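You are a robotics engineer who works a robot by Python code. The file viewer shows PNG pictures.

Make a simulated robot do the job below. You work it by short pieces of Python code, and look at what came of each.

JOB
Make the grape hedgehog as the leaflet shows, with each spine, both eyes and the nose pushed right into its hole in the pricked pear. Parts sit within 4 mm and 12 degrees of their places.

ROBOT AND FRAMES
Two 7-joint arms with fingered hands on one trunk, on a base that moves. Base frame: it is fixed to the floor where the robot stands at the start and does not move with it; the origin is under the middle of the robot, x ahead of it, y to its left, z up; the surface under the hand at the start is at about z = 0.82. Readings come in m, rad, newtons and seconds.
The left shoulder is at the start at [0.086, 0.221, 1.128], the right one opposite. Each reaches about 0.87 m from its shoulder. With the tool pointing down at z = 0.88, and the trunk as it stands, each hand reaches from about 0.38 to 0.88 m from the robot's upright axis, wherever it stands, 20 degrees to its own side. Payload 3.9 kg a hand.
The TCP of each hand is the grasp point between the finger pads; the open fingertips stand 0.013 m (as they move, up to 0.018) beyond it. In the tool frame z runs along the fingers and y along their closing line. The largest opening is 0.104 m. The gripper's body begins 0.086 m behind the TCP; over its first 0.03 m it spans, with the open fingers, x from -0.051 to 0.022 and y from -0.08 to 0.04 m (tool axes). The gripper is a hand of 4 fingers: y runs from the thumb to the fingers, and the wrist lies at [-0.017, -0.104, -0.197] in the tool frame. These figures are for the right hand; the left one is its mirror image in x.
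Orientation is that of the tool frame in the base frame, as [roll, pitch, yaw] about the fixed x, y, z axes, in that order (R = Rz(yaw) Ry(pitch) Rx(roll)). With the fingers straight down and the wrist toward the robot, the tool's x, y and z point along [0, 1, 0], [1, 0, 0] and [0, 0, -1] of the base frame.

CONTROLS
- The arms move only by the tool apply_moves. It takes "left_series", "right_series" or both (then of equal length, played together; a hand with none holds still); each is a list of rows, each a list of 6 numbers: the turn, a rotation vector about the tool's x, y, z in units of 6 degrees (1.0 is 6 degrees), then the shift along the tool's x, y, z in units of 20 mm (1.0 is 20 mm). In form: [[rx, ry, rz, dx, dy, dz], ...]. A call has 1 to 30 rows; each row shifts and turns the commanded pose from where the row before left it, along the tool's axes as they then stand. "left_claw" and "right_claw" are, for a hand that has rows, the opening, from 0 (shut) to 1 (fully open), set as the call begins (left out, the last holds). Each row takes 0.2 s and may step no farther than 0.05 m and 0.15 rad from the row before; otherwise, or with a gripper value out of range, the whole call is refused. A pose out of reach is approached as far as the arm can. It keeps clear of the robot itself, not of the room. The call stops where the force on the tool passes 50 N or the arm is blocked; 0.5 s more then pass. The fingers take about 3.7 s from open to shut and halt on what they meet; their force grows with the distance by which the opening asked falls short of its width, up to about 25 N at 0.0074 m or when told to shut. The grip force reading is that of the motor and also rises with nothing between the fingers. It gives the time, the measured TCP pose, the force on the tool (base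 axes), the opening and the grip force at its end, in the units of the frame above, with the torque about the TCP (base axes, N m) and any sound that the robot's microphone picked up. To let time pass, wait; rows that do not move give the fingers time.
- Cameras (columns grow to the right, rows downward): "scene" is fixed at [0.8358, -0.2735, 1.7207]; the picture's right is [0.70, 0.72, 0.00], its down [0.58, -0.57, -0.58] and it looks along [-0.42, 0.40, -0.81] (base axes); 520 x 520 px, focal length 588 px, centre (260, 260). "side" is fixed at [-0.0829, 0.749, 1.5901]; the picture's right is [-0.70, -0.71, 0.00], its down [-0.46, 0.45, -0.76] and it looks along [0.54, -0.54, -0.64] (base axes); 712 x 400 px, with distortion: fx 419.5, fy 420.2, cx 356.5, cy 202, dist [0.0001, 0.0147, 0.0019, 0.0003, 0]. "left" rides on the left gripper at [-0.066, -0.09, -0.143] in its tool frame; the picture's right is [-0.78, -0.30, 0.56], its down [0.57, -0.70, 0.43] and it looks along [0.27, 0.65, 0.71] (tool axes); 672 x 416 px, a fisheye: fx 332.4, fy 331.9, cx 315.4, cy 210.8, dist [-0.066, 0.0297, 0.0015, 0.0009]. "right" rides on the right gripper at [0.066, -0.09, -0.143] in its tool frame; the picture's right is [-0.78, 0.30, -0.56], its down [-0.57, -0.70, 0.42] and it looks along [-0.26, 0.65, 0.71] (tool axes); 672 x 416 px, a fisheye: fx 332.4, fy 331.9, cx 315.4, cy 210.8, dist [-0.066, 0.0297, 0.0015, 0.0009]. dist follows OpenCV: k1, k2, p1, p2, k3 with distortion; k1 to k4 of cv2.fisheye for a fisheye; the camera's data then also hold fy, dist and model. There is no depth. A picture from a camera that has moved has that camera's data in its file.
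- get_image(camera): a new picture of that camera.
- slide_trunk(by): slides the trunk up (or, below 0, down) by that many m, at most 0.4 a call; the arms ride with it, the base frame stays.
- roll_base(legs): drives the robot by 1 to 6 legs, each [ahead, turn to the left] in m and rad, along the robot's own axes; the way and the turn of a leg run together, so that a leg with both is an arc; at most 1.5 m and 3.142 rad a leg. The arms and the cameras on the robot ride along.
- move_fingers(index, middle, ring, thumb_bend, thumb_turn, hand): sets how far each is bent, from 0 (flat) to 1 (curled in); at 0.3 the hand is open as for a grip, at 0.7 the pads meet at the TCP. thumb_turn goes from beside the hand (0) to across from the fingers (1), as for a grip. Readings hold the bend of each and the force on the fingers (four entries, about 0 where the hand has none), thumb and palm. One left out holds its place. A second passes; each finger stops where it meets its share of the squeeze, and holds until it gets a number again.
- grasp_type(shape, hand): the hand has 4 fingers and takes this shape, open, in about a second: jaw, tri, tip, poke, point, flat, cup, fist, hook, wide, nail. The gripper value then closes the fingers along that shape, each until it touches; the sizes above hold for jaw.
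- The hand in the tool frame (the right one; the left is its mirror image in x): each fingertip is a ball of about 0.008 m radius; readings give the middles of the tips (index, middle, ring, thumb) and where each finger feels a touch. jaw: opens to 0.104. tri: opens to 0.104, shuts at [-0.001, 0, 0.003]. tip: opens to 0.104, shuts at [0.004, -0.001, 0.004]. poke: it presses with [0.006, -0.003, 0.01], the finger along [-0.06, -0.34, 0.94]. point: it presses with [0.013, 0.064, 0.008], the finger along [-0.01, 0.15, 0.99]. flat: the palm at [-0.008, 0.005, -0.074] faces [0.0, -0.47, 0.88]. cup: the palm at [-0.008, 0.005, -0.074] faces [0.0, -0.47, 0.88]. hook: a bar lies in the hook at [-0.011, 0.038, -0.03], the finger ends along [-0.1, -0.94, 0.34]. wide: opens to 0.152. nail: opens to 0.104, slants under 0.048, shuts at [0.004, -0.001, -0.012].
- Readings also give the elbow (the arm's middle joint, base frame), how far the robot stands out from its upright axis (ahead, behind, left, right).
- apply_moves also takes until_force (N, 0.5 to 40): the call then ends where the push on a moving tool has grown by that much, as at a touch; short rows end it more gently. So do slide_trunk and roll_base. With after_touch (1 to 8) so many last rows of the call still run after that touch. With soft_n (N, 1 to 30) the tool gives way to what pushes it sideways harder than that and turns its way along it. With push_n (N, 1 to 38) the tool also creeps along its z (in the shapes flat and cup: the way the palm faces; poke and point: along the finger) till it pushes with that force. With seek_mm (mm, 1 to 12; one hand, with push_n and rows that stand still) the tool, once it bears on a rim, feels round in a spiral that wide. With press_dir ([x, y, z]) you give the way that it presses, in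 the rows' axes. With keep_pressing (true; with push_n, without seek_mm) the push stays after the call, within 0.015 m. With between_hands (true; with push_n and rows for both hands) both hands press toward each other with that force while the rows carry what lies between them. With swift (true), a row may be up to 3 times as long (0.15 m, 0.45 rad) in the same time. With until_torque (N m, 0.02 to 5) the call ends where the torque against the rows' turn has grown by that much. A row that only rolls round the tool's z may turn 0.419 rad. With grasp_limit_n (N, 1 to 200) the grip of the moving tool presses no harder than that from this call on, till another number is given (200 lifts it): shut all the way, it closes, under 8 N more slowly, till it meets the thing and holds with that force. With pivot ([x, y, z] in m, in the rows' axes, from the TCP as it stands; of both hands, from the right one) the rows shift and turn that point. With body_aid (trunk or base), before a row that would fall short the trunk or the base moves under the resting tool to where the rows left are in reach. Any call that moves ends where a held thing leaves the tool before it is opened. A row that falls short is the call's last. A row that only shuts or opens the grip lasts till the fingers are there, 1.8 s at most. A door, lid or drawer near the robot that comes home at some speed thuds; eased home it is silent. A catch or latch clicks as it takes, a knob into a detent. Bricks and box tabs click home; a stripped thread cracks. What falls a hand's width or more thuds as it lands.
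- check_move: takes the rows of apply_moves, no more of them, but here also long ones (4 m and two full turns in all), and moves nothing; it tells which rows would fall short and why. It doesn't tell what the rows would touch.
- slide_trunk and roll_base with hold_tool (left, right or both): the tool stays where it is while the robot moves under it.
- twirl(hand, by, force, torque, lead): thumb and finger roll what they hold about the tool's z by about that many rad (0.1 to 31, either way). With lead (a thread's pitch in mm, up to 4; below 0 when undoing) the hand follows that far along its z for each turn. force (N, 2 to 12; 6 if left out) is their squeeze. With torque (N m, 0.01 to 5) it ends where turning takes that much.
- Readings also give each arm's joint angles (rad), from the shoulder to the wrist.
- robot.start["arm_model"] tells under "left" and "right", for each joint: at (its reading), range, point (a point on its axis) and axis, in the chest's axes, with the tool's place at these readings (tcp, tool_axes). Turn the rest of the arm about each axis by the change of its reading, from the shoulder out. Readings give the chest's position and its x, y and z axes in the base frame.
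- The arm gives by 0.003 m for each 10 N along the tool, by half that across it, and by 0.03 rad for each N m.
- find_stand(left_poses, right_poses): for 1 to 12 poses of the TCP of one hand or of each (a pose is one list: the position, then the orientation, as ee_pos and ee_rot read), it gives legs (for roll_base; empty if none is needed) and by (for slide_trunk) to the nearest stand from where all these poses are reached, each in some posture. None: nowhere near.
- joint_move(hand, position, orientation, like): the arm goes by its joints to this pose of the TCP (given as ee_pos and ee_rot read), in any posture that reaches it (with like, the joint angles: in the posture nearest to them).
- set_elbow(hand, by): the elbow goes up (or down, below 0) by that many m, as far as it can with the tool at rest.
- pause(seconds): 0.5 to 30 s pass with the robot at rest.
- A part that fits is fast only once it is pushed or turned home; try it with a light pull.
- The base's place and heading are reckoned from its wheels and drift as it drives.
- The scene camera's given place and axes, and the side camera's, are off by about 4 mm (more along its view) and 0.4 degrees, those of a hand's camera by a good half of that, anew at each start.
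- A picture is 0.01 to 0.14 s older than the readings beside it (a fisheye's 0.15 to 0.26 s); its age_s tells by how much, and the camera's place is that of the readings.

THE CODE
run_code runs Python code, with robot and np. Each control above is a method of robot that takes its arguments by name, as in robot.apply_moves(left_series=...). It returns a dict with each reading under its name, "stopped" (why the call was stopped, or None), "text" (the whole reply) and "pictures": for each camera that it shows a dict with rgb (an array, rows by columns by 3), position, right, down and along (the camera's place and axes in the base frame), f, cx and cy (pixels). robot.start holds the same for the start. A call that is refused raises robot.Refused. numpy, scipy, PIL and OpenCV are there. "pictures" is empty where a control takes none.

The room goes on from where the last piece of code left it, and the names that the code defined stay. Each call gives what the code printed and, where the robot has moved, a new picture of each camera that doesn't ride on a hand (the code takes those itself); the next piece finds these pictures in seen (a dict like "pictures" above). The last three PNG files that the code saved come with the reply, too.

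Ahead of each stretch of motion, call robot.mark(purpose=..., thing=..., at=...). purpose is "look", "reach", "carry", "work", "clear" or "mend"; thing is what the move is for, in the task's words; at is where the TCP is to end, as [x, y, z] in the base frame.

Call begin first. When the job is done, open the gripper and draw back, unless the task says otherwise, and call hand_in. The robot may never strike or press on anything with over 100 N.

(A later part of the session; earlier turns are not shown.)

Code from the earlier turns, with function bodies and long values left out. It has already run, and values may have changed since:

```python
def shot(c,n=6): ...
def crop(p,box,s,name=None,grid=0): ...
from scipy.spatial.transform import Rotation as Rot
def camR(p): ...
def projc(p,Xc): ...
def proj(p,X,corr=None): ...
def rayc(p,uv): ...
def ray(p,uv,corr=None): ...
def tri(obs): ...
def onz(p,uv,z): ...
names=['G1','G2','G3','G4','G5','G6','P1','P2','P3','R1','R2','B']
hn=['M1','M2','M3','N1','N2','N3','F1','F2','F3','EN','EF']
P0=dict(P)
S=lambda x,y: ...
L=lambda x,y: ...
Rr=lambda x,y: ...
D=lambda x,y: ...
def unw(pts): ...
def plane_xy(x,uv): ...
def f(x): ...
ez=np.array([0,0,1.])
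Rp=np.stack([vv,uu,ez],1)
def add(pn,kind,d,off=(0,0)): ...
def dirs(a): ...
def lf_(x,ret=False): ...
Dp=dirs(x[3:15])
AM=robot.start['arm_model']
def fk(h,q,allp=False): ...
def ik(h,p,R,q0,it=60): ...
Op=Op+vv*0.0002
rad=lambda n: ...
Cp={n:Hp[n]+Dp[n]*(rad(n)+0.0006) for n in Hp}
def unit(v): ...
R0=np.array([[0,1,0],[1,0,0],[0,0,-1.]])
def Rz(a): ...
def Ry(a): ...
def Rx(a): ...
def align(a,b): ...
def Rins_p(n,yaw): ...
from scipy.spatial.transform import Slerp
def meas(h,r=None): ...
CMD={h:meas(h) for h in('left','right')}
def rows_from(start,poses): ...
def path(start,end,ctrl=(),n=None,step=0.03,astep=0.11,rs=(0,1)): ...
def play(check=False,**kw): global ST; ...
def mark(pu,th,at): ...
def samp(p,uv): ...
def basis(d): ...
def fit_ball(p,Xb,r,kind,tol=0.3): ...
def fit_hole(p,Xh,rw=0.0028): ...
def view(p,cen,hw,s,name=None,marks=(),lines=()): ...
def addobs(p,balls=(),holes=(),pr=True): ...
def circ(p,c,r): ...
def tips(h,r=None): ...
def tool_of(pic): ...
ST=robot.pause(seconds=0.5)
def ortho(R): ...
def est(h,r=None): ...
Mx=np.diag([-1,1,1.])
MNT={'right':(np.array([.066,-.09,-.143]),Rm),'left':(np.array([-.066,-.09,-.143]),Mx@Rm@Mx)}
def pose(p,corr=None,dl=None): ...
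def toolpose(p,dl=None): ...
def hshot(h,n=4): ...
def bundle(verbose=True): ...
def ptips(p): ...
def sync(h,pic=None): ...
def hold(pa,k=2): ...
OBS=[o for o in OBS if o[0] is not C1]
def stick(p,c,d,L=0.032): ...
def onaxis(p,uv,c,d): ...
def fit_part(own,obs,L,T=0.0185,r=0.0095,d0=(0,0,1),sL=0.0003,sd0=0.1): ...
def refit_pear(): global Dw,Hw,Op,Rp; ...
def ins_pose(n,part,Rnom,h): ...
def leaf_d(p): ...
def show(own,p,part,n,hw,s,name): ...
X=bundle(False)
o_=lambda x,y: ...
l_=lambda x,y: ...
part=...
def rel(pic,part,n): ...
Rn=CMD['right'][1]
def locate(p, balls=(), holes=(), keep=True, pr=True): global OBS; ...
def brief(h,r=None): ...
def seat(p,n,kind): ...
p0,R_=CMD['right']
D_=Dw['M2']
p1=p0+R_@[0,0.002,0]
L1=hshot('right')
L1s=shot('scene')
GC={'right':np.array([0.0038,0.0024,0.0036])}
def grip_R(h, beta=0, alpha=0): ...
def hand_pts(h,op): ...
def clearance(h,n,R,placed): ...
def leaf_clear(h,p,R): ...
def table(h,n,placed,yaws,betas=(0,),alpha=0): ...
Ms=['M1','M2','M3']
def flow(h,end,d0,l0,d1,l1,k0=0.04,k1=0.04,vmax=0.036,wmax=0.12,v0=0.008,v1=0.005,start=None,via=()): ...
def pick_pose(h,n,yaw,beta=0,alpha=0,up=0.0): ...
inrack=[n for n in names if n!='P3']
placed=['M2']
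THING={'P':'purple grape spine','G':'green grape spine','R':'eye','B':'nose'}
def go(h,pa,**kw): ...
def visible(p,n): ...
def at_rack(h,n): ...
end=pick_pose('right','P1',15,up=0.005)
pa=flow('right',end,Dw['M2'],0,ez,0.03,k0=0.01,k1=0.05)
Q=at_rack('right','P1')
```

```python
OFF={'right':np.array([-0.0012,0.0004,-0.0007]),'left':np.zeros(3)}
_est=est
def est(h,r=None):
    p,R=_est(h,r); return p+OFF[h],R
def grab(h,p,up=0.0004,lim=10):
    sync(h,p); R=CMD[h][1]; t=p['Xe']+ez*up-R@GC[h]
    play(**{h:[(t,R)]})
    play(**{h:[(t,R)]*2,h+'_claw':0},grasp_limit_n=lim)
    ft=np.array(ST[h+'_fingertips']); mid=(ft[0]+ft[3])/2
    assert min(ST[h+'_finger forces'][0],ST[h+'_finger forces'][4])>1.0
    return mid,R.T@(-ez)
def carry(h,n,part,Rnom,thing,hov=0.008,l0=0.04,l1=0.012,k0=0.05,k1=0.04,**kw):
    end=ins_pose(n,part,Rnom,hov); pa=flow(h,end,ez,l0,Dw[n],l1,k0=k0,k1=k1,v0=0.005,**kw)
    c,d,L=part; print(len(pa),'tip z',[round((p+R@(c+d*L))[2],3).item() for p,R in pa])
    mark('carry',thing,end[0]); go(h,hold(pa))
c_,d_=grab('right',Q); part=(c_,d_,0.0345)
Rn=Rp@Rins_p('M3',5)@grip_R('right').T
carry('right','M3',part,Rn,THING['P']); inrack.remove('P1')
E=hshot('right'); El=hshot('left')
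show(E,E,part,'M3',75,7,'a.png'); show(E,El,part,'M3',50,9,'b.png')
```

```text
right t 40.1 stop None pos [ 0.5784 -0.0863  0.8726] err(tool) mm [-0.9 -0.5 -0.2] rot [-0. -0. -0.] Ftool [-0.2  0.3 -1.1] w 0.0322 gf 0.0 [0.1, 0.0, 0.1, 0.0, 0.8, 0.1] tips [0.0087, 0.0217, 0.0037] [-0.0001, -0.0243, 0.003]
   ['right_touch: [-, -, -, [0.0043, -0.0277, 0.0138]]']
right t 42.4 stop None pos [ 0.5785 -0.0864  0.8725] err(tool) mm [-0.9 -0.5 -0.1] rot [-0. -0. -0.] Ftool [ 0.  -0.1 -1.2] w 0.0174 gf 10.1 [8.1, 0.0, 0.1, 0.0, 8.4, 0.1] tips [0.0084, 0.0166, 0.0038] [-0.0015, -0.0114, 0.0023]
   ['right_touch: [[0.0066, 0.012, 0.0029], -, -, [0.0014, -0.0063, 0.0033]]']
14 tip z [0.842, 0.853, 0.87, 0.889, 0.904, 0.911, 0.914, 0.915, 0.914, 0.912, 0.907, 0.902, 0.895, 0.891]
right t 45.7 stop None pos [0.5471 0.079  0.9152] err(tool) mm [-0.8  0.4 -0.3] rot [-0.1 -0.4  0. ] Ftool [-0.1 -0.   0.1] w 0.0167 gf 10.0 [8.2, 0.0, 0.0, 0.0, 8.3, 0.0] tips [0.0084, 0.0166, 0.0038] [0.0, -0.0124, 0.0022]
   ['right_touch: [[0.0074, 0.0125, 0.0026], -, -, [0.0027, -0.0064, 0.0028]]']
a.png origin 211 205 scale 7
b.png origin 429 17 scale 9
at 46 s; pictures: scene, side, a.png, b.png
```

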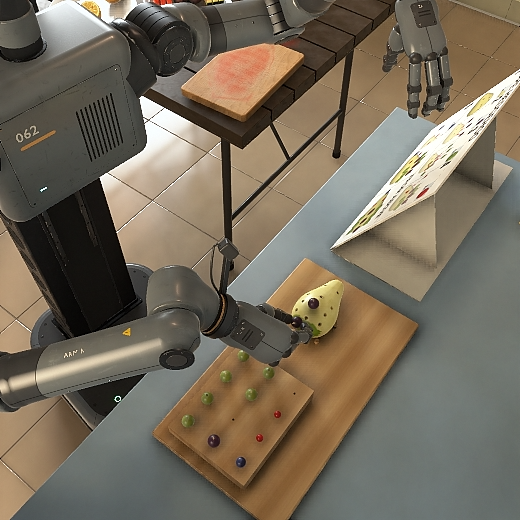

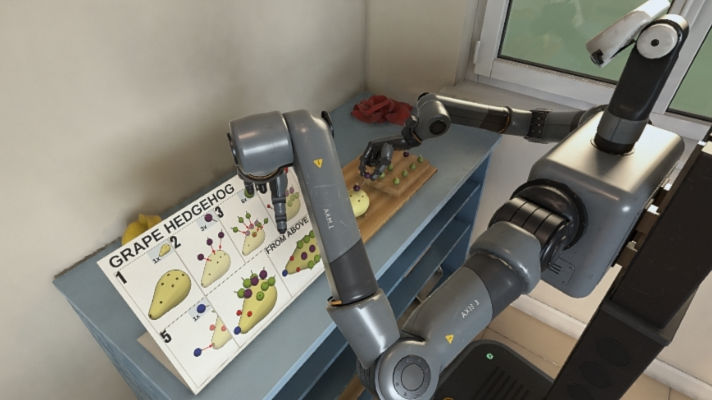

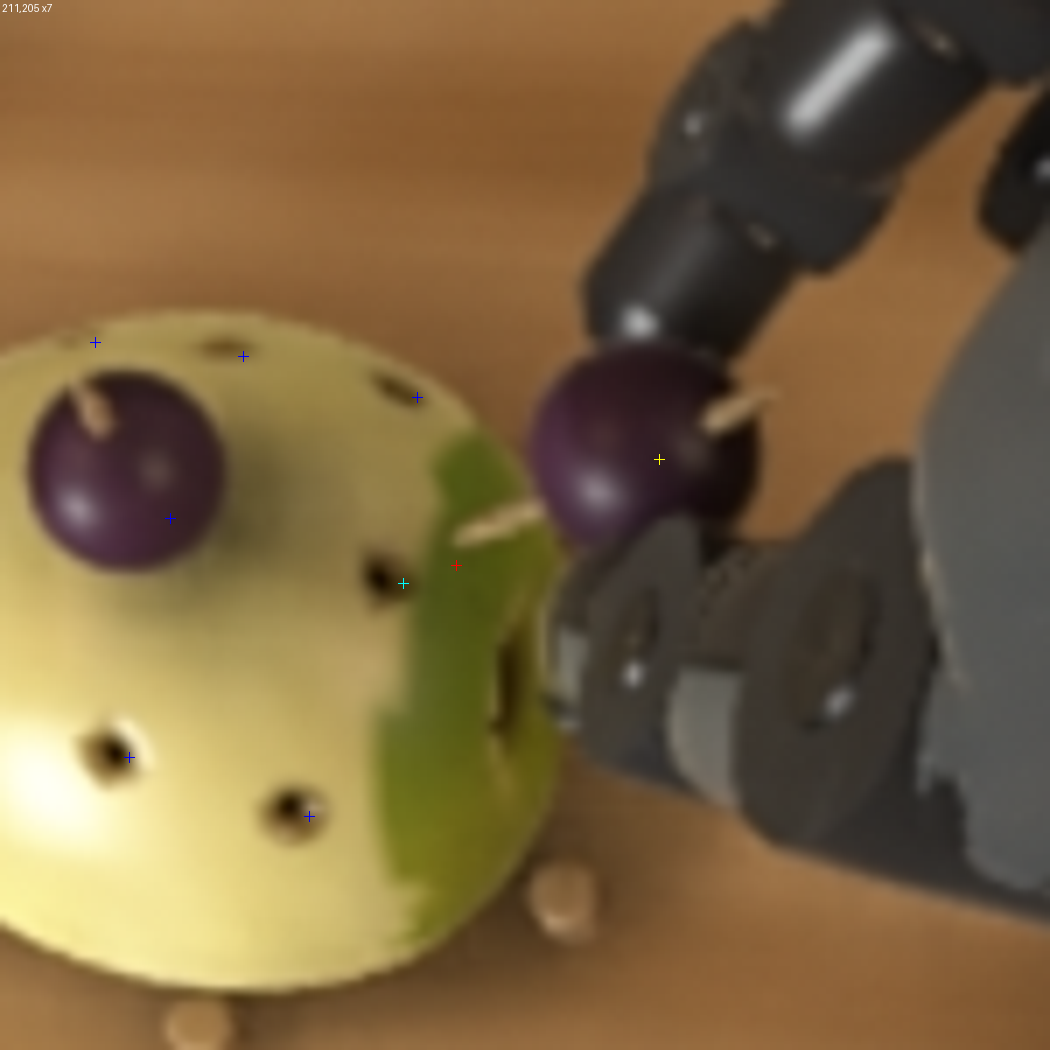

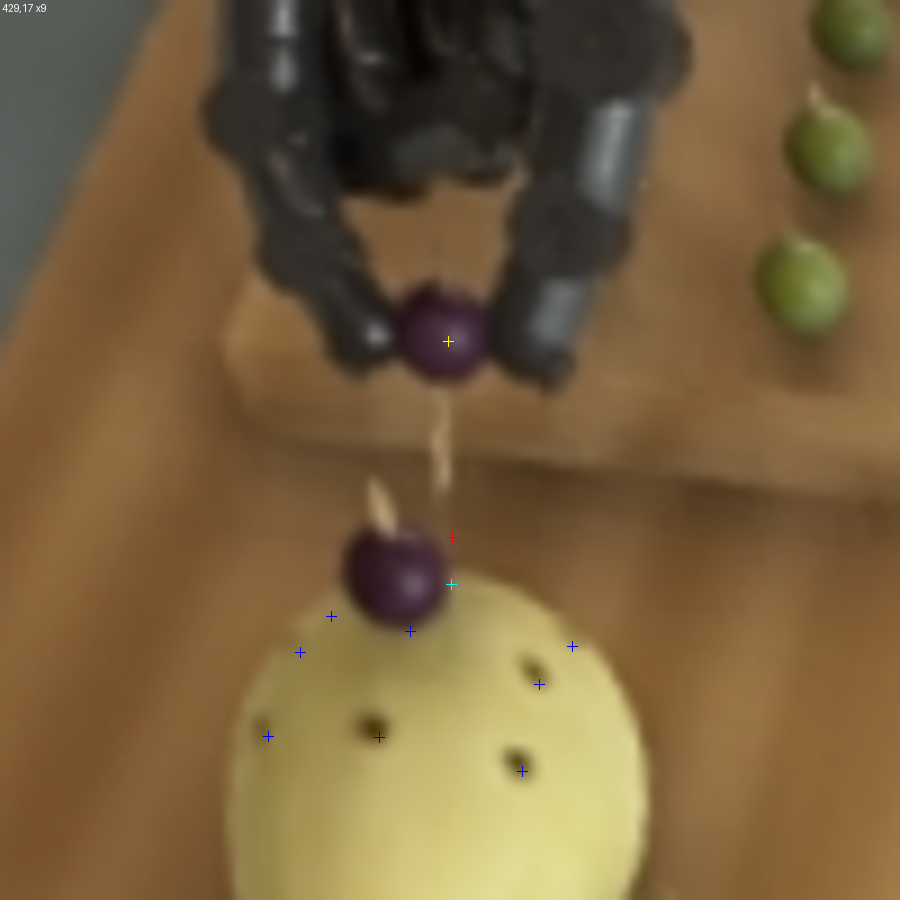

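```python
SIG=np.array([.0015]*3+[.001]*3)
locate(E,[],['M3','N2','N3','F3','F2'])
o_=lambda x,y:np.array([x,y])/7+[211,205]
def fitown(E,org,c,tip,top,ex,part,s=7):
    ob=[(E,k,np.array(v)/s+org,sg) for k,v,sg in [('c',c,.3),('tip',tip,.8),('top',top,.7),('exit',ex,.5)] if v is not None]
    return fit_part(E,ob,part[2],T=0.019,r=0.009,d0=part[1],sd0=.1)
print((fit_ball(E,toolpose(E)[0]+toolpose(E)[1]@part[0],.0095,'P')[0]-[211,205])*7)
part=fitown(E,[211,205],(645,455),(448,544),(780,391),(711,424),part)
rel(E,part,'M3')
show(E,E,part,'M3',45,11,'a.png'); show(E,El,part,'M3',30,15,'b.png')
Es=shot('scene');show(E,Es,part,'M3',30,15,'c.png')
```

```text
M3 [-0.14  0.21] 0.2 | N2 [0.31 0.15] 0.14 | N3 [-0.01 -0.16] 0.2 | F3 [-0.36 -0.27] 0.54 | F2 [-0.06 -0.47] 0.64 | 
dl [-0.1  0.1 -0.2  0.2 -1.9 -0.3]
[642.6686 454.6501]
c [4.8 2.  2.7] mid [4.2 2.1 3. ] d [0.009 0.049 0.999] L 34.5 tip [ 5.1  3.7 37.1] res [ 0.3 -0.2 -0.   0.2  0.6 -0.2 -0.9  0.5  0.3 -0.  -0.2  0.2  0.1 -0.5 -0. ]
tip height mm 9.8 lateral(tool) [-1.   1.7  0. ] angle 2.9
a.png origin 240 233 scale 11
b.png origin 448 37 scale 15
c.png origin 270 290 scale 15
at 46 s; pictures: a.png, b.png, c.png
```

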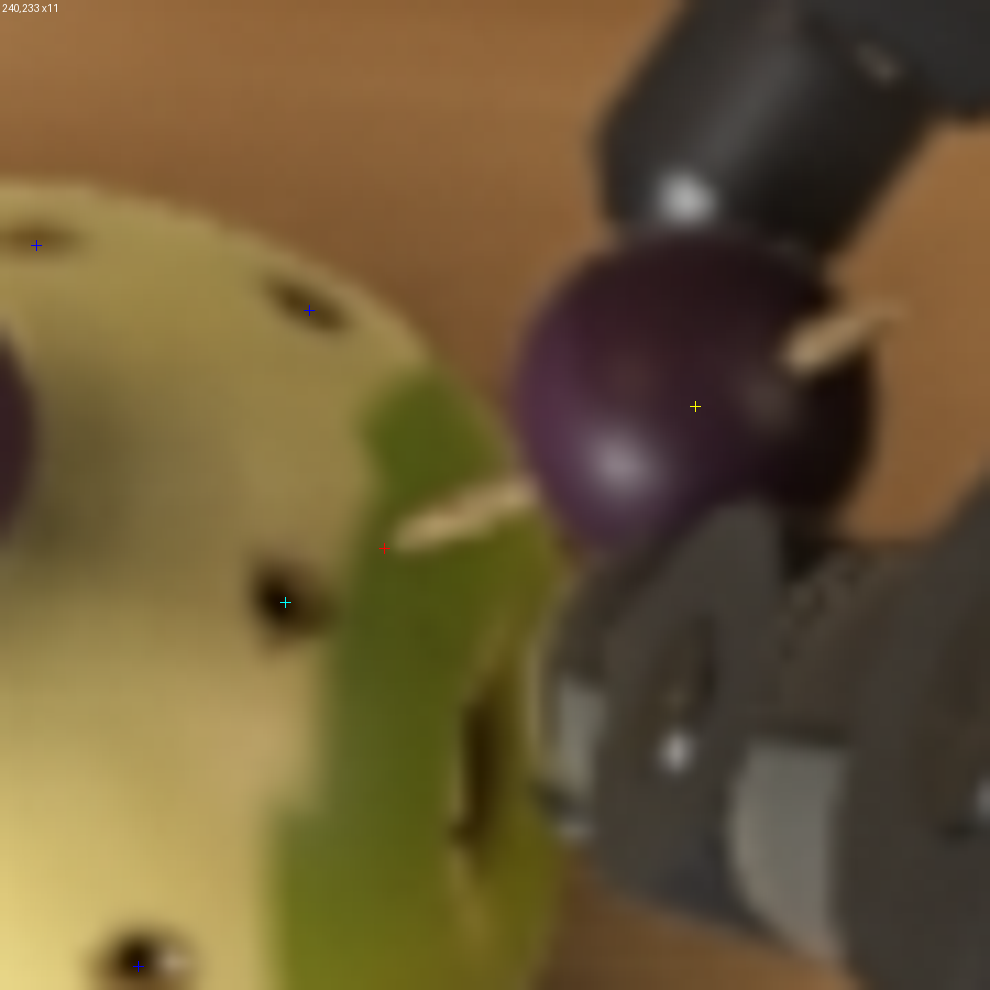

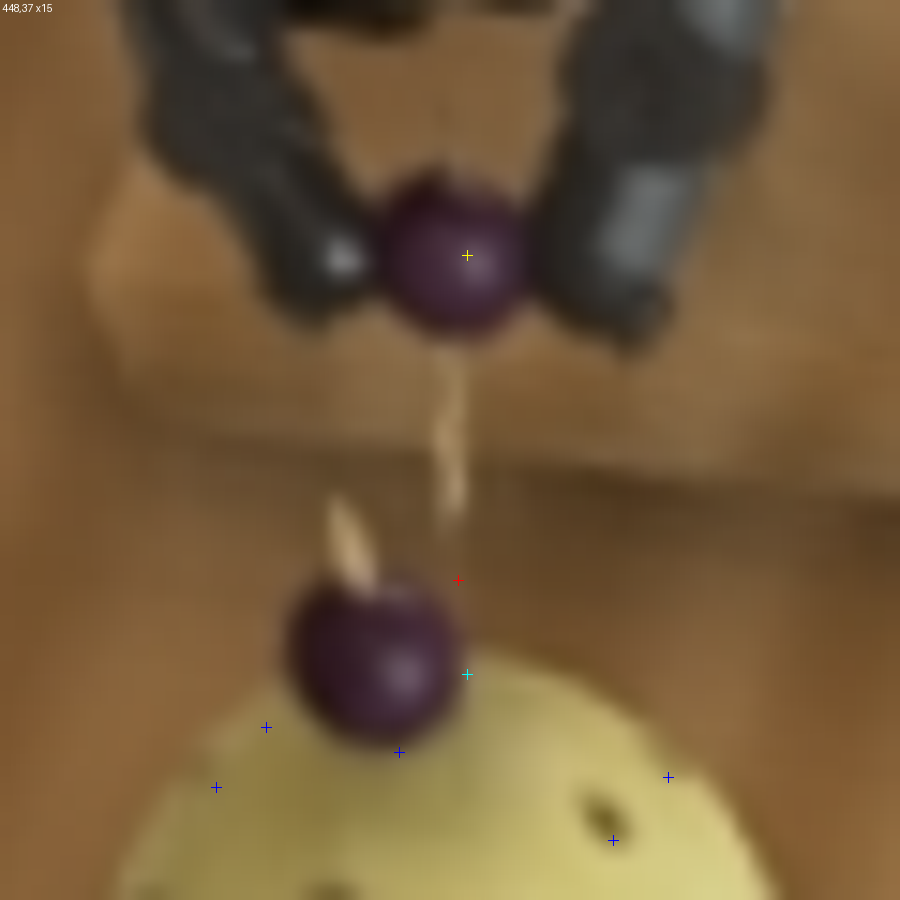

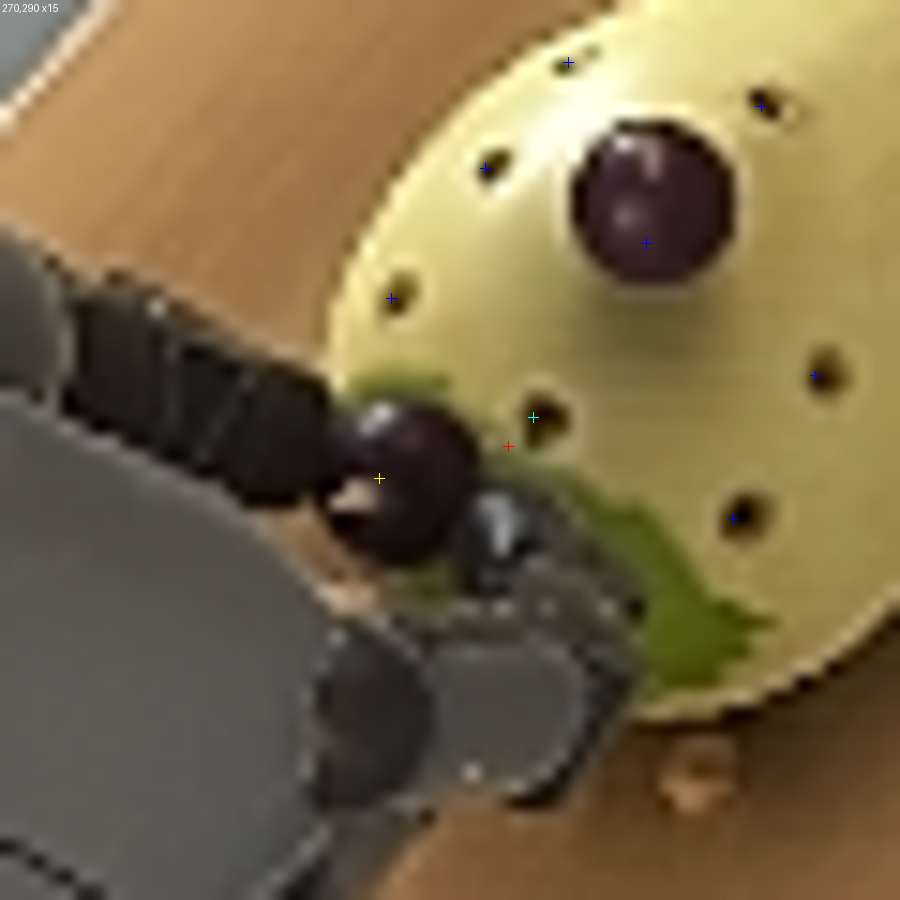

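```python
def rel(pic,part,n):
    tp,tR=toolpose(pic); c,d,L=part; e=tp+tR@(c+d*L)-Hw[n]; h=e@Dw[n]; lat=e-h*Dw[n]
    print('tip height mm',round(h*1000,1),'lateral(tool)',(tR.T@lat*1000).round(1),'angle',np.degrees(np.arccos(min(1,-(tR@d)@Dw[n]))).round(1)); return h,np.linalg.norm(lat)
def insert(h,n,part,E,lm,thing,kind,mouth=0.0005,over=0.002):
    global M_,Z_
    sync(h,E); Rn=CMD[h][1]; depth=part[2]-rad(n)-0.0005; h0=rel(E,part,n)[0]
    mark('work',thing,ins_pose(n,part,Rn,-depth)[0])
    play(**{h:hold([ins_pose(n,part,Rn,z) for z in ((h0+mouth)/2,mouth)],1)})
    M_=hshot(h); M_['dl']=E['dl'].copy(); locate(M_,[],lm,keep=False); h1,lat=rel(M_,part,n); show(M_,M_,part,n,60,7,'a.png')
    assert lat<0.0017 and h1>-0.003
    sync(h,M_); zs=[z for z in (-0.001,-0.004,-0.009,-0.014,-0.019) if z>-depth+0.003]+[-depth+0.002,-depth,-depth-over]
    play(**{h:hold([ins_pose(n,part,Rn,z) for z in zs],3)},until_force=3.5)
    Z_=hshot(h); Z_['dl']=M_['dl'].copy(); locate(Z_,[],lm,keep=False); rel(Z_,part,n); seat(Z_,n,kind); show(Z_,Z_,part,n,75,7,'b.png')
insert('right','M3',part,E,['N2','N3','F3'],THING['P'],'P')
```

```text
tip height mm 9.8 lateral(tool) [-1.   1.7  0. ] angle 2.9
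right t 46.4 stop None pos [0.5456 0.0863 0.91  ] err(tool) mm [ 2.1 -1.   0.9] rot [ 0.2 -0.1 -0.1] Ftool [-0.4 -0.6  0.8] w 0.0167 gf 10.1 [8.3, 0.0, 0.0, 0.0, 8.2, 0.0] tips [0.0084, 0.0166, 0.0038] [0.0, -0.0124, 0.0022]
   ['right_touch: [[0.0069, 0.0123, 0.0028], -, -, [0.0018, -0.0063, 0.0018]]']
N2 [0.38 0.17] 0.17 | N3 [-0.08 -0.15] 0.2 | F3 [-0.71  0.08] 0.59 | 
dl [-0.1  0.  -0.3  1.8 -3.   0.2]
tip height mm 2.0 lateral(tool) [ 0.1  0.5 -0. ] angle 0.2
a.png origin 225 218 scale 7
right t 48.8 stop stopped in row 9 (right hand): the force on the tool changed by as much as was asked; the commanded pose now lies on the row's line, as far along as the tool got pos [0.542  0.1045 0.8905] err(tool) mm [ 1.7 -1.7  0.9] rot [-0.2  0.1  0.2] Ftool [ 0.3 -1.1 -1.1] w 0.0167 gf 10.3 [8.3, 0.1, 0.0, 0.0, 8.4, 0.0] tips [0.0084, 0.0166, 0.0038] [0.0, -0.0124, 0.0022]
   ['right_touch: [[0.0072, 0.0118, 0.0039], -, -, [0.0021, -0.0063, 0.003]]', "stopped in row 9 (right hand): the force on the tool changed by as much as was asked; the commanded pose now lies on the row's line, as far along as the tool got"]
N2 [0.24 0.12] 0.14 | N3 [-0.54 -0.05] 0.17 | F3 [3.61 1.82] 0.71 | 
dl [-0.  -0.   0.   1.6 -3.6 -0.1]
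tip height mm -24.7 lateral(tool) [-0.9 -0.1  0. ] angle 0.2
right M3 centre above hole mm 10.1 off axis 0.5 r 9.1 q 0.46
b.png origin 210 203 scale 7
at 49 s; pictures: scene, side, a.png, b.png
```

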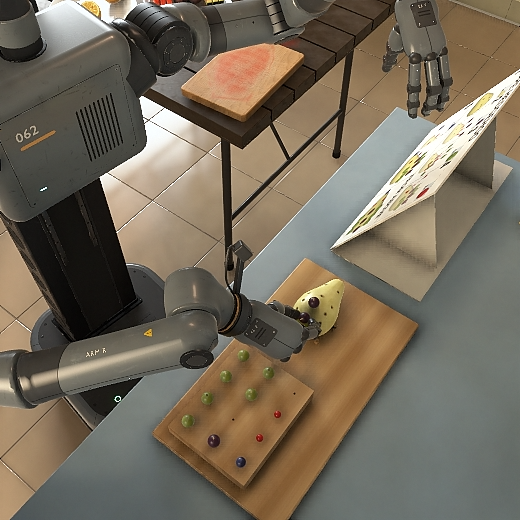

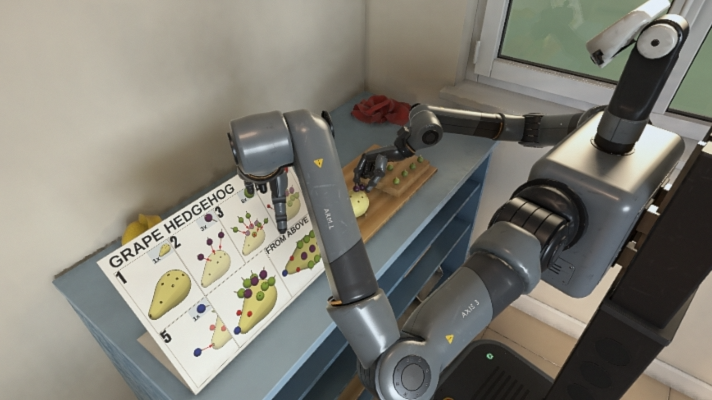

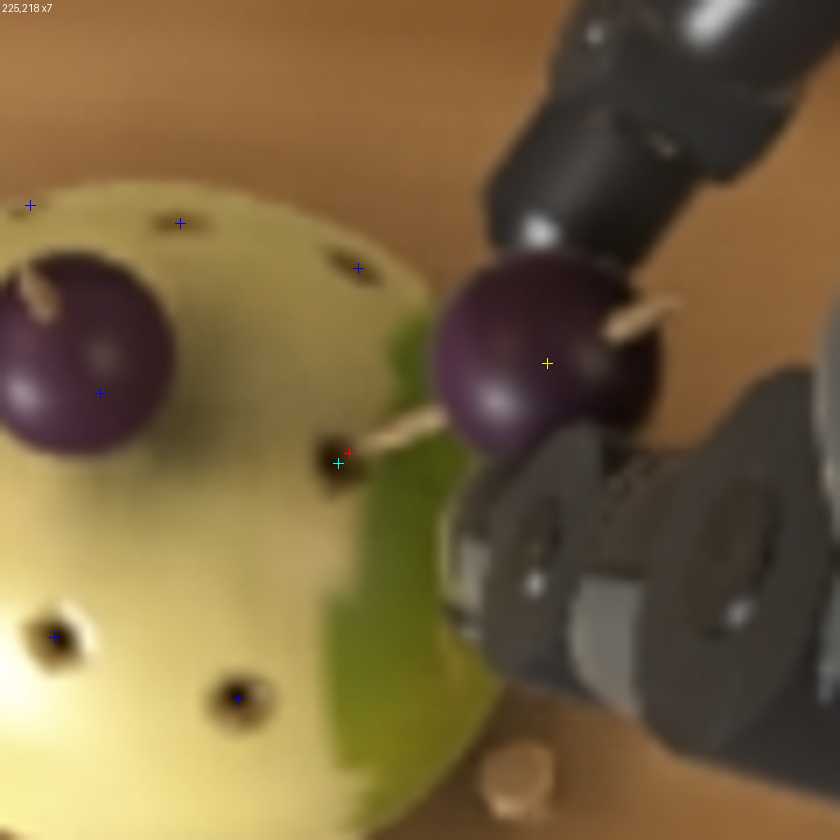

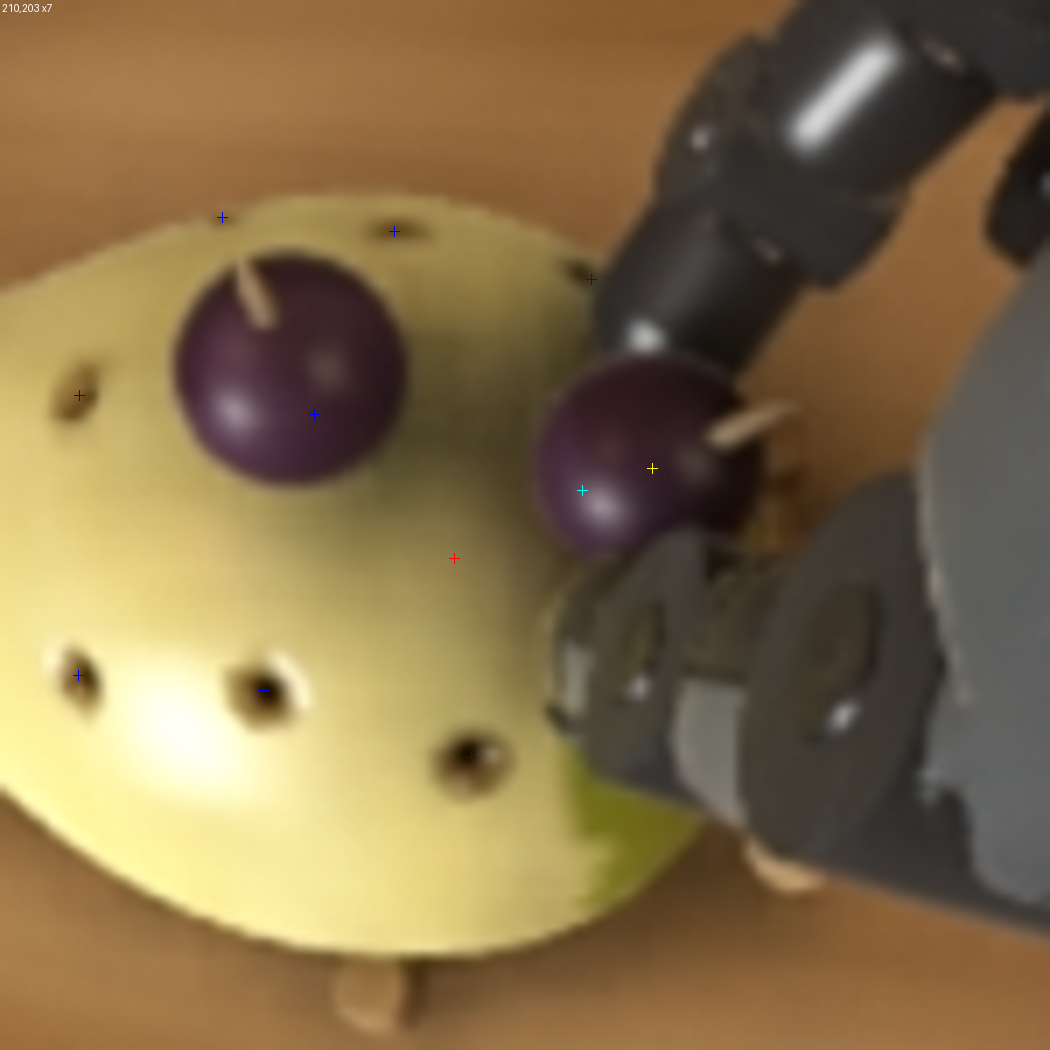

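```python
sync('right',Z_); p0,R_=CMD['right']; D_=Dw['M3']
def probe(n,lm,kind='P'):
    global K_
    K_=hshot('right'); K_['dl']=Z_['dl'].copy(); locate(K_,[],lm,keep=False,pr=False); a=seat(K_,n,kind); Kl=hshot('left')
    print((K_['dl'][3:]*1000).round(1),[fit_hole(Kl,X[m])[0].round(2) for m in ('M1','N1','EN')]); return a
lm=['N1','N2','N3','M1']; probe('M3',lm)
play(right=hold([(p0-D_*0.0015,R_),(p0-D_*0.003,R_)],4)); probe('M3',lm)
play(right=hold([(p0+D_*z,R_) for z in(-0.001,0.001,0.0025)],5)); a=probe('M3',lm)
if a<0.011 and -(np.array(ST['right_mean force'])@D_)<0.6:
    play(right=hold([(p0+D_*0.004,R_)],5)); a=probe('M3',lm)
show(K_,K_,part,'M3',75,7,'a.png')
```

```text
right M3 centre above hole mm 10.1 off axis 0.3 r 9.1 q 0.46
[ 1.6 -3.5  0.2] [array([470.32,  99.8 ]), array([486.38, 103.71]), array([474.37, 126.78])]
right t 50.2 stop None pos [0.5416 0.1064 0.8892] err(tool) mm [ 3.1 -1.6  2. ] rot [-0.   0.1  0.1] Ftool [ 0.9 -0.2 -2.2] w 0.017 gf 10.5 [8.2, 0.0, 0.0, 0.0, 8.1, 0.0] tips [0.0087, 0.0167, 0.0031] [0.0, -0.0124, 0.0032]
   ['right_touch: [[0.007, 0.0115, 0.0032], -, -, [0.0034, -0.0071, 0.0038]]']
right M3 centre above hole mm 9.9 off axis 0.5 r 9.0 q 0.49
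[ 2.  -5.5  0.3] [array([469.97, 101.4 ]), array([485.99, 105.12]), array([473.85, 128.23])]
right t 52.0 stop None pos [0.5426 0.1037 0.8922] err(tool) mm [ 3.2 -1.1  3.3] rot [-0.1  0.   0.1] Ftool [-0.1 -0.4 -0. ] w 0.0172 gf 4.6 [3.7, 0.0, 0.0, 0.1, 3.9, 0.0] tips [0.0079, 0.0171, 0.0046] [0.0005, -0.0134, 0.0036]
   ['right_touch: [[0.0076, 0.0116, 0.0034], -, -, [0.0034, -0.007, 0.003]]']
right M3 centre above hole mm 12.8 off axis 0.4 r 9.2 q 0.5
[ 1.4 -5.2 -0.2] [array([470.14,  99.65]), array([486.2 , 103.78]), array([473.89, 126.98])]
a.png origin 210 203 scale 7
at 52 s; pictures: scene, side, a.png
```

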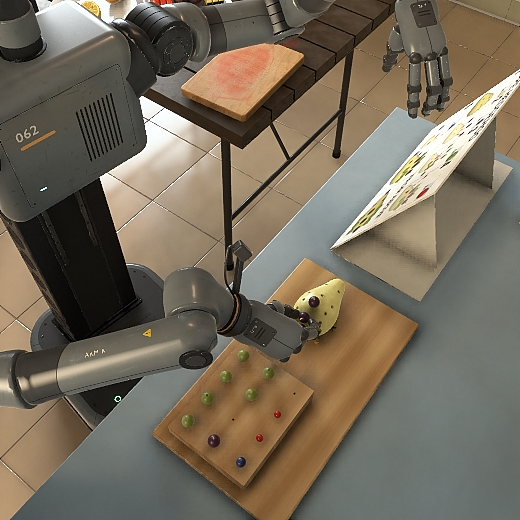

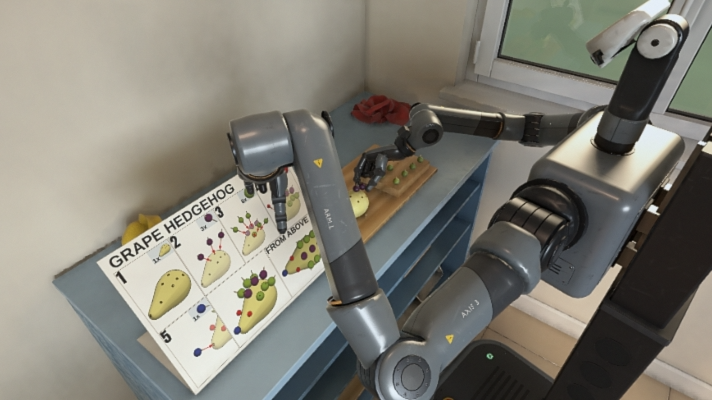

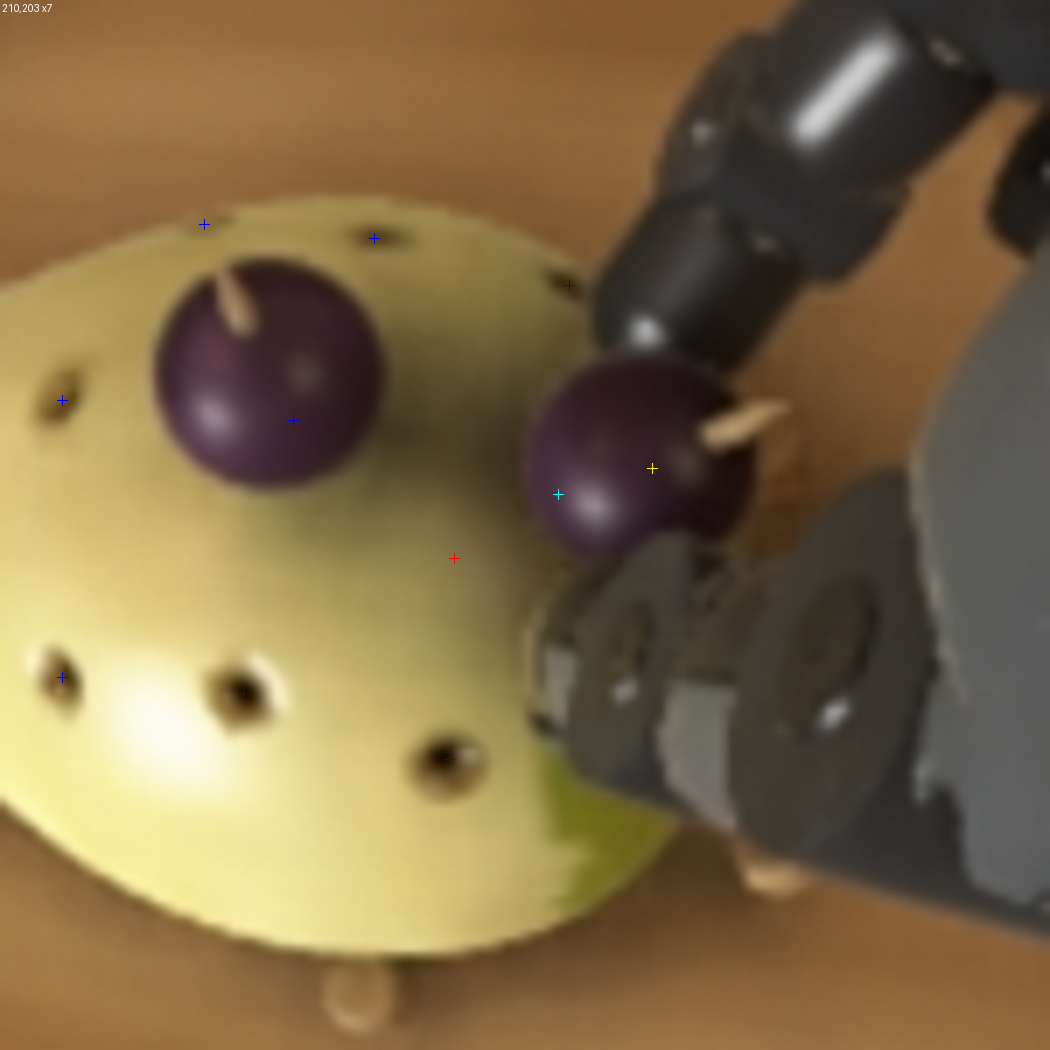

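```python
play(right=hold([(p0+D_*z,R_) for z in(0.0,-0.0018)],2)); probe('M3',lm)
def release(h,n,thing,claw=0.29,back=0.03,dy=0.0025):
    p0,R_=CMD[h]; D_=Dw[n]; p1=p0+R_@[0,dy,0]
    mark('clear',thing,p1+D_*back)
    play(**{h:[(p0+R_@[0,dy*0.1,0],R_),(p0+D_*0.0003+R_@[0,dy*0.5,0],R_),(p1+D_*0.001,R_)]+[(p1+D_*z,R_) for z in (0.006,0.016,back)],h+'_claw':claw})
    placed.append(n)
release('right','M3',THING['P'])
def reach(h,n,yaw,beta=0,alpha=0,d0=ez,k0=0.03,up=0.006,claw=None,l1=0.03,k1=0.05,**kw):
    sync(h); end=pick_pose(h,n,yaw,beta,alpha,up); end=(end[0]+end[1]@[0,0.003,0],end[1])
    pa=flow(h,end,d0,0,ez,l1,k0=k0,k1=k1,v0=0.012,**kw); print(len(pa),[round((p+R@GC[h])[2],3).item() for p,R in pa])
    mark('reach',THING[n[0]],pick_pose(h,n,yaw,beta,alpha)[0])
    go(h,hold(pa,1),**({} if claw is None else {h+'_claw':claw}))
    return at_rack(h,n)
Lp={n:(X[n]-Op)@Rp for n in hn}; Hp0={n:(Hw[n]-Op)@Rp for n in Hw}; Op0,Rp0=Op.copy(),Rp.copy()
def pick_pose(h,n,yaw,beta=0,alpha=0,up=0.0):
    R=Rp0@Rz(yaw)@R0@grip_R(h,beta,alpha).T; return X[n]+ez*up-R@GC[h],R
Q=reach('right','P2',15,d0=Dw['M3'],k0=0.06)
Sc=shot('scene'); view(Sc,proj(Sc,Hw['M1'])[0],45,10,'b.png',marks=[(proj(Sc,X[m])[0],'blue') for m in hn])
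for m in hn: print(m,(fit_hole(P0['scene'],X[m])[0]-proj(P0['scene'],X[m])[0]).round(2),end=' ')
```

```text
right t 53.3 stop None pos [0.5424 0.1062 0.89  ] err(tool) mm [ 3.5 -0.9  2.2] rot [-0.   0.   0.1] Ftool [ 1.3 -0.5 -2.1] w 0.0159 gf 5.5 [5.3, 0.0, 0.0, 0.0, 5.2, 0.0] tips [0.0075, 0.0159, 0.0047] [-0.0007, -0.013, 0.0031]
   ['right_touch: [[0.0065, 0.0117, 0.0027], -, -, [0.0025, -0.007, 0.0037]]']
right M3 centre above hole mm 10.3 off axis 0.7 r 9.1 q 0.5
[ 1.4 -5.6  0.2] [array([470.34, 100.53]), array([486.22, 104.53]), array([473.96, 127.58])]
right t 55.7 stop None pos [0.5477 0.0848 0.9101] err(tool) mm [ 2.1 -1.2  2.4] rot [-0.1 -0.   0.1] Ftool [-0.   0.  -0.6] w 0.0306 gf 0.1 [0.0, 0.0, 0.0, 0.1, 0.1, 0.1] tips [0.0087, 0.0213, 0.004] [0.0001, -0.024, 0.0033]
14 [0.918, 0.926, 0.933, 0.938, 0.941, 0.942, 0.94, 0.935, 0.928, 0.916, 0.902, 0.89, 0.881, 0.874]
right t 58.9 stop None pos [ 0.5891 -0.1288  0.8783] err(tool) mm [ 0.5  0.4 -0.3] rot [-0.   0.  -0.1] Ftool [ 0.8  0.3 -0.3] w 0.0306 gf 0.0 [0.0, 0.0, 0.0, 0.0, 0.0, 0.1] tips [0.0087, 0.0213, 0.004] [0.0001, -0.024, 0.0033]
G1 [-0.09  0.09] 9.51 0.92 | G2 [ 0.07 -0.09] 9.51 1.0 | G3 [-0.14  0.  ] 9.5 1.0 | G4 [ 0.27 -0.22] 9.49 0.96 | G5 [0.07 0.09] 9.43 0.75 | G6 [0.08 0.22] 9.48 0.92 | P2 [-0.17  0.08] 9.29 0.85 | R1 [-0.09 -0.06] 5.08 1.0 | R2 [ 0.07 -0.13] 5.07 1.0 | 
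dl [ 0.5  0.1 -0.8 -0.4  0.3  2.6]
part in tool - GC (mm) [-0.8 -3.1  9. ]
a.png origin 214 180 scale 5
b.png origin 275 252 scale 10
M1 [0.02 0.01] M2 [0.1 0.1] M3 [0.11 0.31] N1 [-1.49 -2.51] N2 [0.04 0.03] N3 [0.  0.2] F1 [-0.19  0.24] F2 [0.13 0.24] F3 [-0.15 -0.13] EN [-0.84 -1.95] EF [0.04 0.3 ]
at 59 s; pictures: scene, side, a.png, b.png
```

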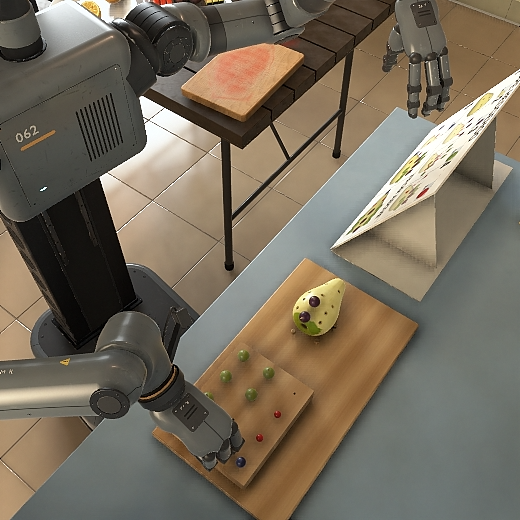

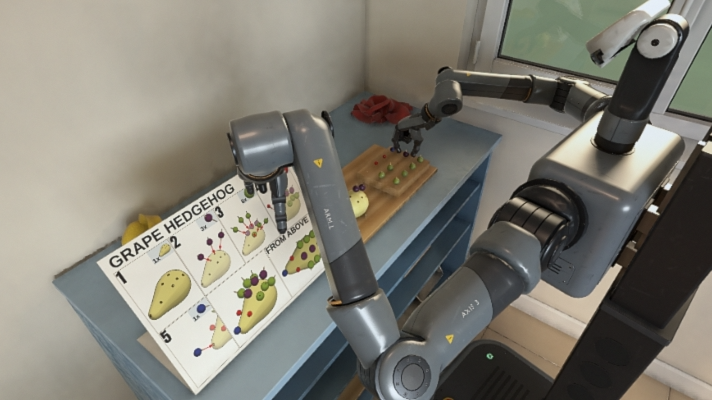

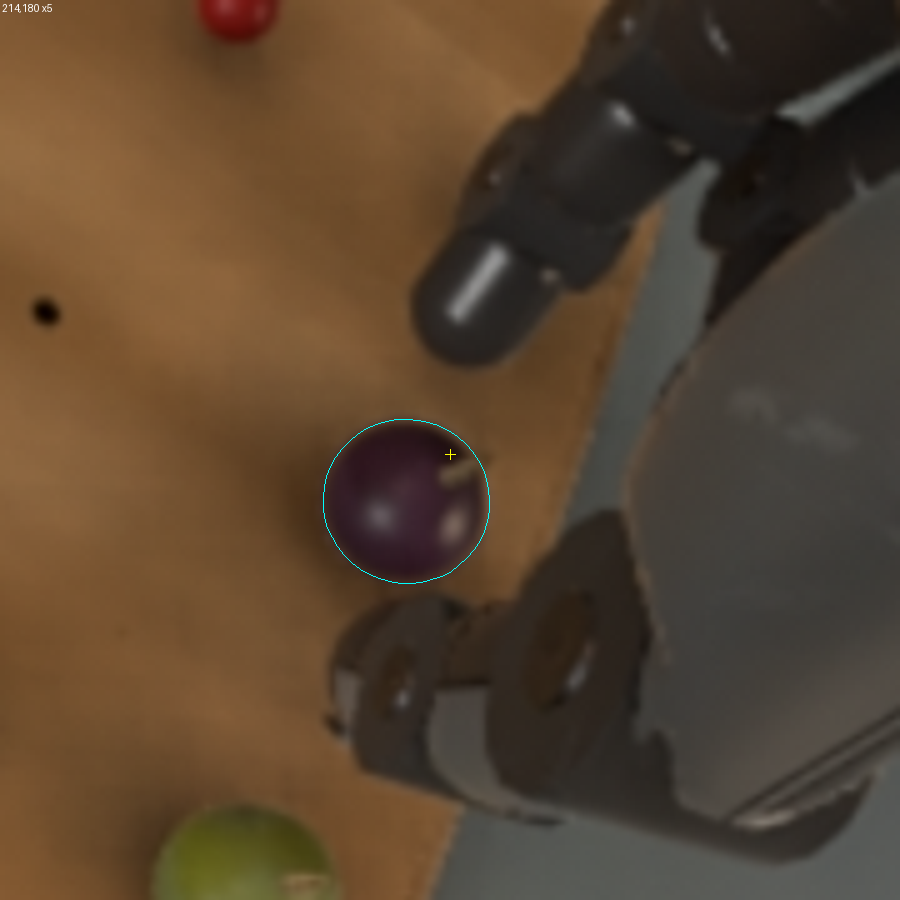

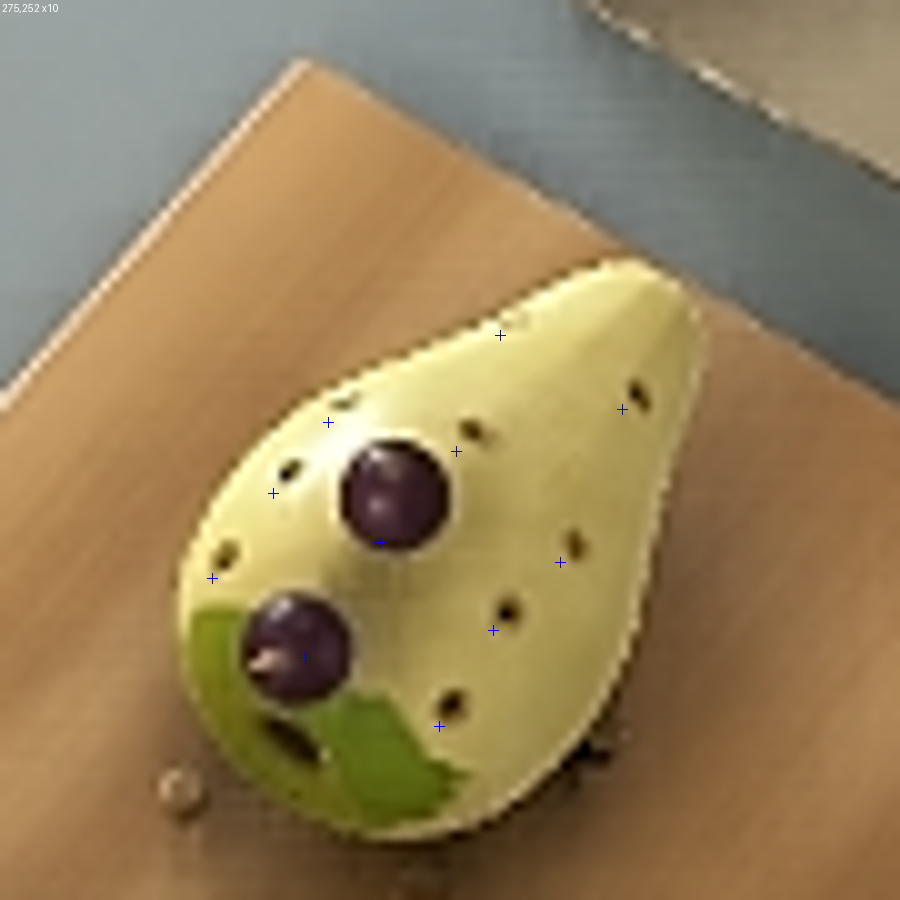

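```python
OBS=[o for o in OBS if not(o[1] in hn and 'st' in o[0] and o[0]['st']['time_s']>17)]
OFF['right']=np.zeros(3)
pics={id(o[0]):o[0] for o in OBS if 'tool' in o[0]}
for p in pics.values(): p['tool']=_est(p['name'],p['st'])
SIG=np.array([.0012]*3+[.0008]*3)
Xold=dict(X); X=bundle(False)
for p in pics.values():
    tp,tR=toolpose(p); h=p['name']; r_=p['st']; pm=meas(h,r_)[0]; pf=2*p['tool'][0]-pm
    print(h,r_['time_s'],(p['dl']*1000).round(1),'meas',((pm-tp)*1000).round(1),'fk',((pf-tp)*1000).round(1),'cam',(tR.T@(p['position']-tp-tR@MNT[h][0])*1000).round(1),r_['robot x, y, heading'],r_['chest position'])
for n in names+['M1']: print(n,X[n],((X[n]-Xold[n])*1000).round(1),((X[n]-X['G1'])@Rp0*1000).round(1))
refit_pear()
```

```text
rms 0.4 {'scene': array([ 0. ,  0.4, -1.1,  0.3, -0.5, -4.8]), 'side': array([ 2.6, -1.7,  0.4, -1.1, -0.1,  0.7]), 'left': array([ 0.1,  0.9, -0.2,  0.5,  0.8,  1.9]), 'right': array([ 1. , -1. , -0.5,  0.3, -0.1, -0.5])}
left 0.0 [-0.2 -0.2  0.6  0.1  0.  -0.1] meas [-0.4 -0.2 -0.1] fk [0.2 0.1 0.2] cam [-1.2  0.7 -0.8] [-0.0002, -0.0001, -0.003] [-0.0, 0.0002, 1.1208]
right 0.0 [-0.4 -0.  -0.6  0.2 -0.5 -0.3] meas [0.  0.  0.5] fk [-0.4  0.9  0.1] cam [ 0.2 -0.3 -0.8] [-0.0002, -0.0001, -0.003] [-0.0, 0.0002, 1.1208]
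right 5.1 [ 0.2  0.1 -0.3  0.5 -0.4 -0.1] meas [-0.4 -0.1 -0.1] fk [-0.5  0.8  0.3] cam [ 1.6  0.5 -2.1] [-0.0002, -0.0001, -0.003] [-0.0, 0.0003, 1.1209]
left 5.1 [ 0.2  0.  -0.3  0.1  0.3 -0.1] meas [-0.4 -0.3 -0.3] fk [ 0.2 -0.3  0.5] cam [-1.4  0.8 -0.7] [-0.0002, -0.0001, -0.003] [-0.0, 0.0003, 1.1209]
right 7.5 [ 0.2 -0.   1.5  0.4 -0.2  0.2] meas [-0.9  0.3 -0.4] fk [ 0.1  0.  -0.1] cam [ 0.9 -0.9 -0.1] [-0.0002, -0.0001, -0.003] [-0.0, 0.0003, 1.1209]
right 14.0 [ 0.1 -0.1 -0.2  0.9  0.   0.1] meas [-1.  -0.2 -0.4] fk [-0.9  0.1  0.3] cam [ 1.  -1.3 -0.2] [-0.0002, -0.0001, -0.003] [-0.0003, 0.0002, 1.1207]
left 14.0 [-0.   0.2 -0.3 -0.4 -0.2 -0.1] meas [ 0.8 -0.5  0.2] fk [-0.1  0.8 -0. ] cam [ 0.2 -0.4 -0.8] [-0.0002, -0.0001, -0.003] [-0.0003, 0.0002, 1.1207]
right 16.0 [-0.1  0.   0.2 -0.3 -0.1  0. ] meas [0.1 0.4 0.1] fk [ 0.4 -0.2 -0.2] cam [ 1.8 -1.1 -1.8] [-0.0002, -0.0001, -0.003] [-0.0, 0.0004, 1.1207]
right 39.4 [-0.2  0.1  0.1 -0.8  0.3 -1.2] meas [0.8 0.2 0.6] fk [ 0.9 -0.8  1.7] cam [ 0.8  0.2 -1. ] [-0.0002, -0.0001, -0.003] [0.0011, -0.0012, 1.1212]
right 58.9 [ 0.4  0.  -0.3 -0.9  0.5  1.7] meas [ 0.2  0.2 -2.1] fk [ 1.5 -1.2 -1.3] cam [-0.1  0.8  0.7] [-0.0002, -0.0001, -0.003] [0.0013, -0.0012, 1.1221]
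G1 [ 0.5176 -0.0002  0.8687] [ 0.2 -0.   0.3] [0. 0. 0.]
G2 [ 0.5245 -0.0446  0.8687] [ 0.3 -0.   0.3] [  0.1 -45.    0. ]
G3 [ 0.5315 -0.089   0.8687] [0.3 0.  0.3] [  0.1 -89.9   0. ]
G4 [ 0.5384 -0.1335  0.8687] [ 0.4 -0.1  0.4] [   0.2 -134.9   -0. ]
G5 [0.5669 0.0076 0.8686] [0.3 0.  0.3] [50.   0.2 -0. ]
G6 [ 0.5739 -0.0367  0.8686] [ 0.3 -0.   0.3] [ 50.1 -44.7  -0. ]
P1 [ 0.5809 -0.0813  0.8687] [ 0.3 -0.   0.4] [ 50.2 -89.8   0.1]
P2 [ 0.5879 -0.1257  0.8687] [0.3 0.  0.3] [  50.3 -134.7    0. ]
P3 [0.6163 0.0155 0.8687] [0.3 0.  0.4] [99.9  0.4  0. ]
R1 [ 0.6233 -0.0289  0.8643] [0.3 0.1 0.4] [100.  -44.5  -4.4]
R2 [ 0.6303 -0.0733  0.8641] [0.3 0.1 0.5] [100.2 -89.5  -4.6]
B [ 0.6373 -0.1175  0.8668] [0.4 0.  0.4] [ 100.4 -134.2   -1.9]
M1 [0.5378 0.1571 0.8931] [0.1 0.  0.6] [ 44.  152.3  24.4]
pear [0.5418 0.1344 0.832  8.8007] max res mm 0.6840569527167828
at 59 s; pictures: none, as the robot has not moved
```

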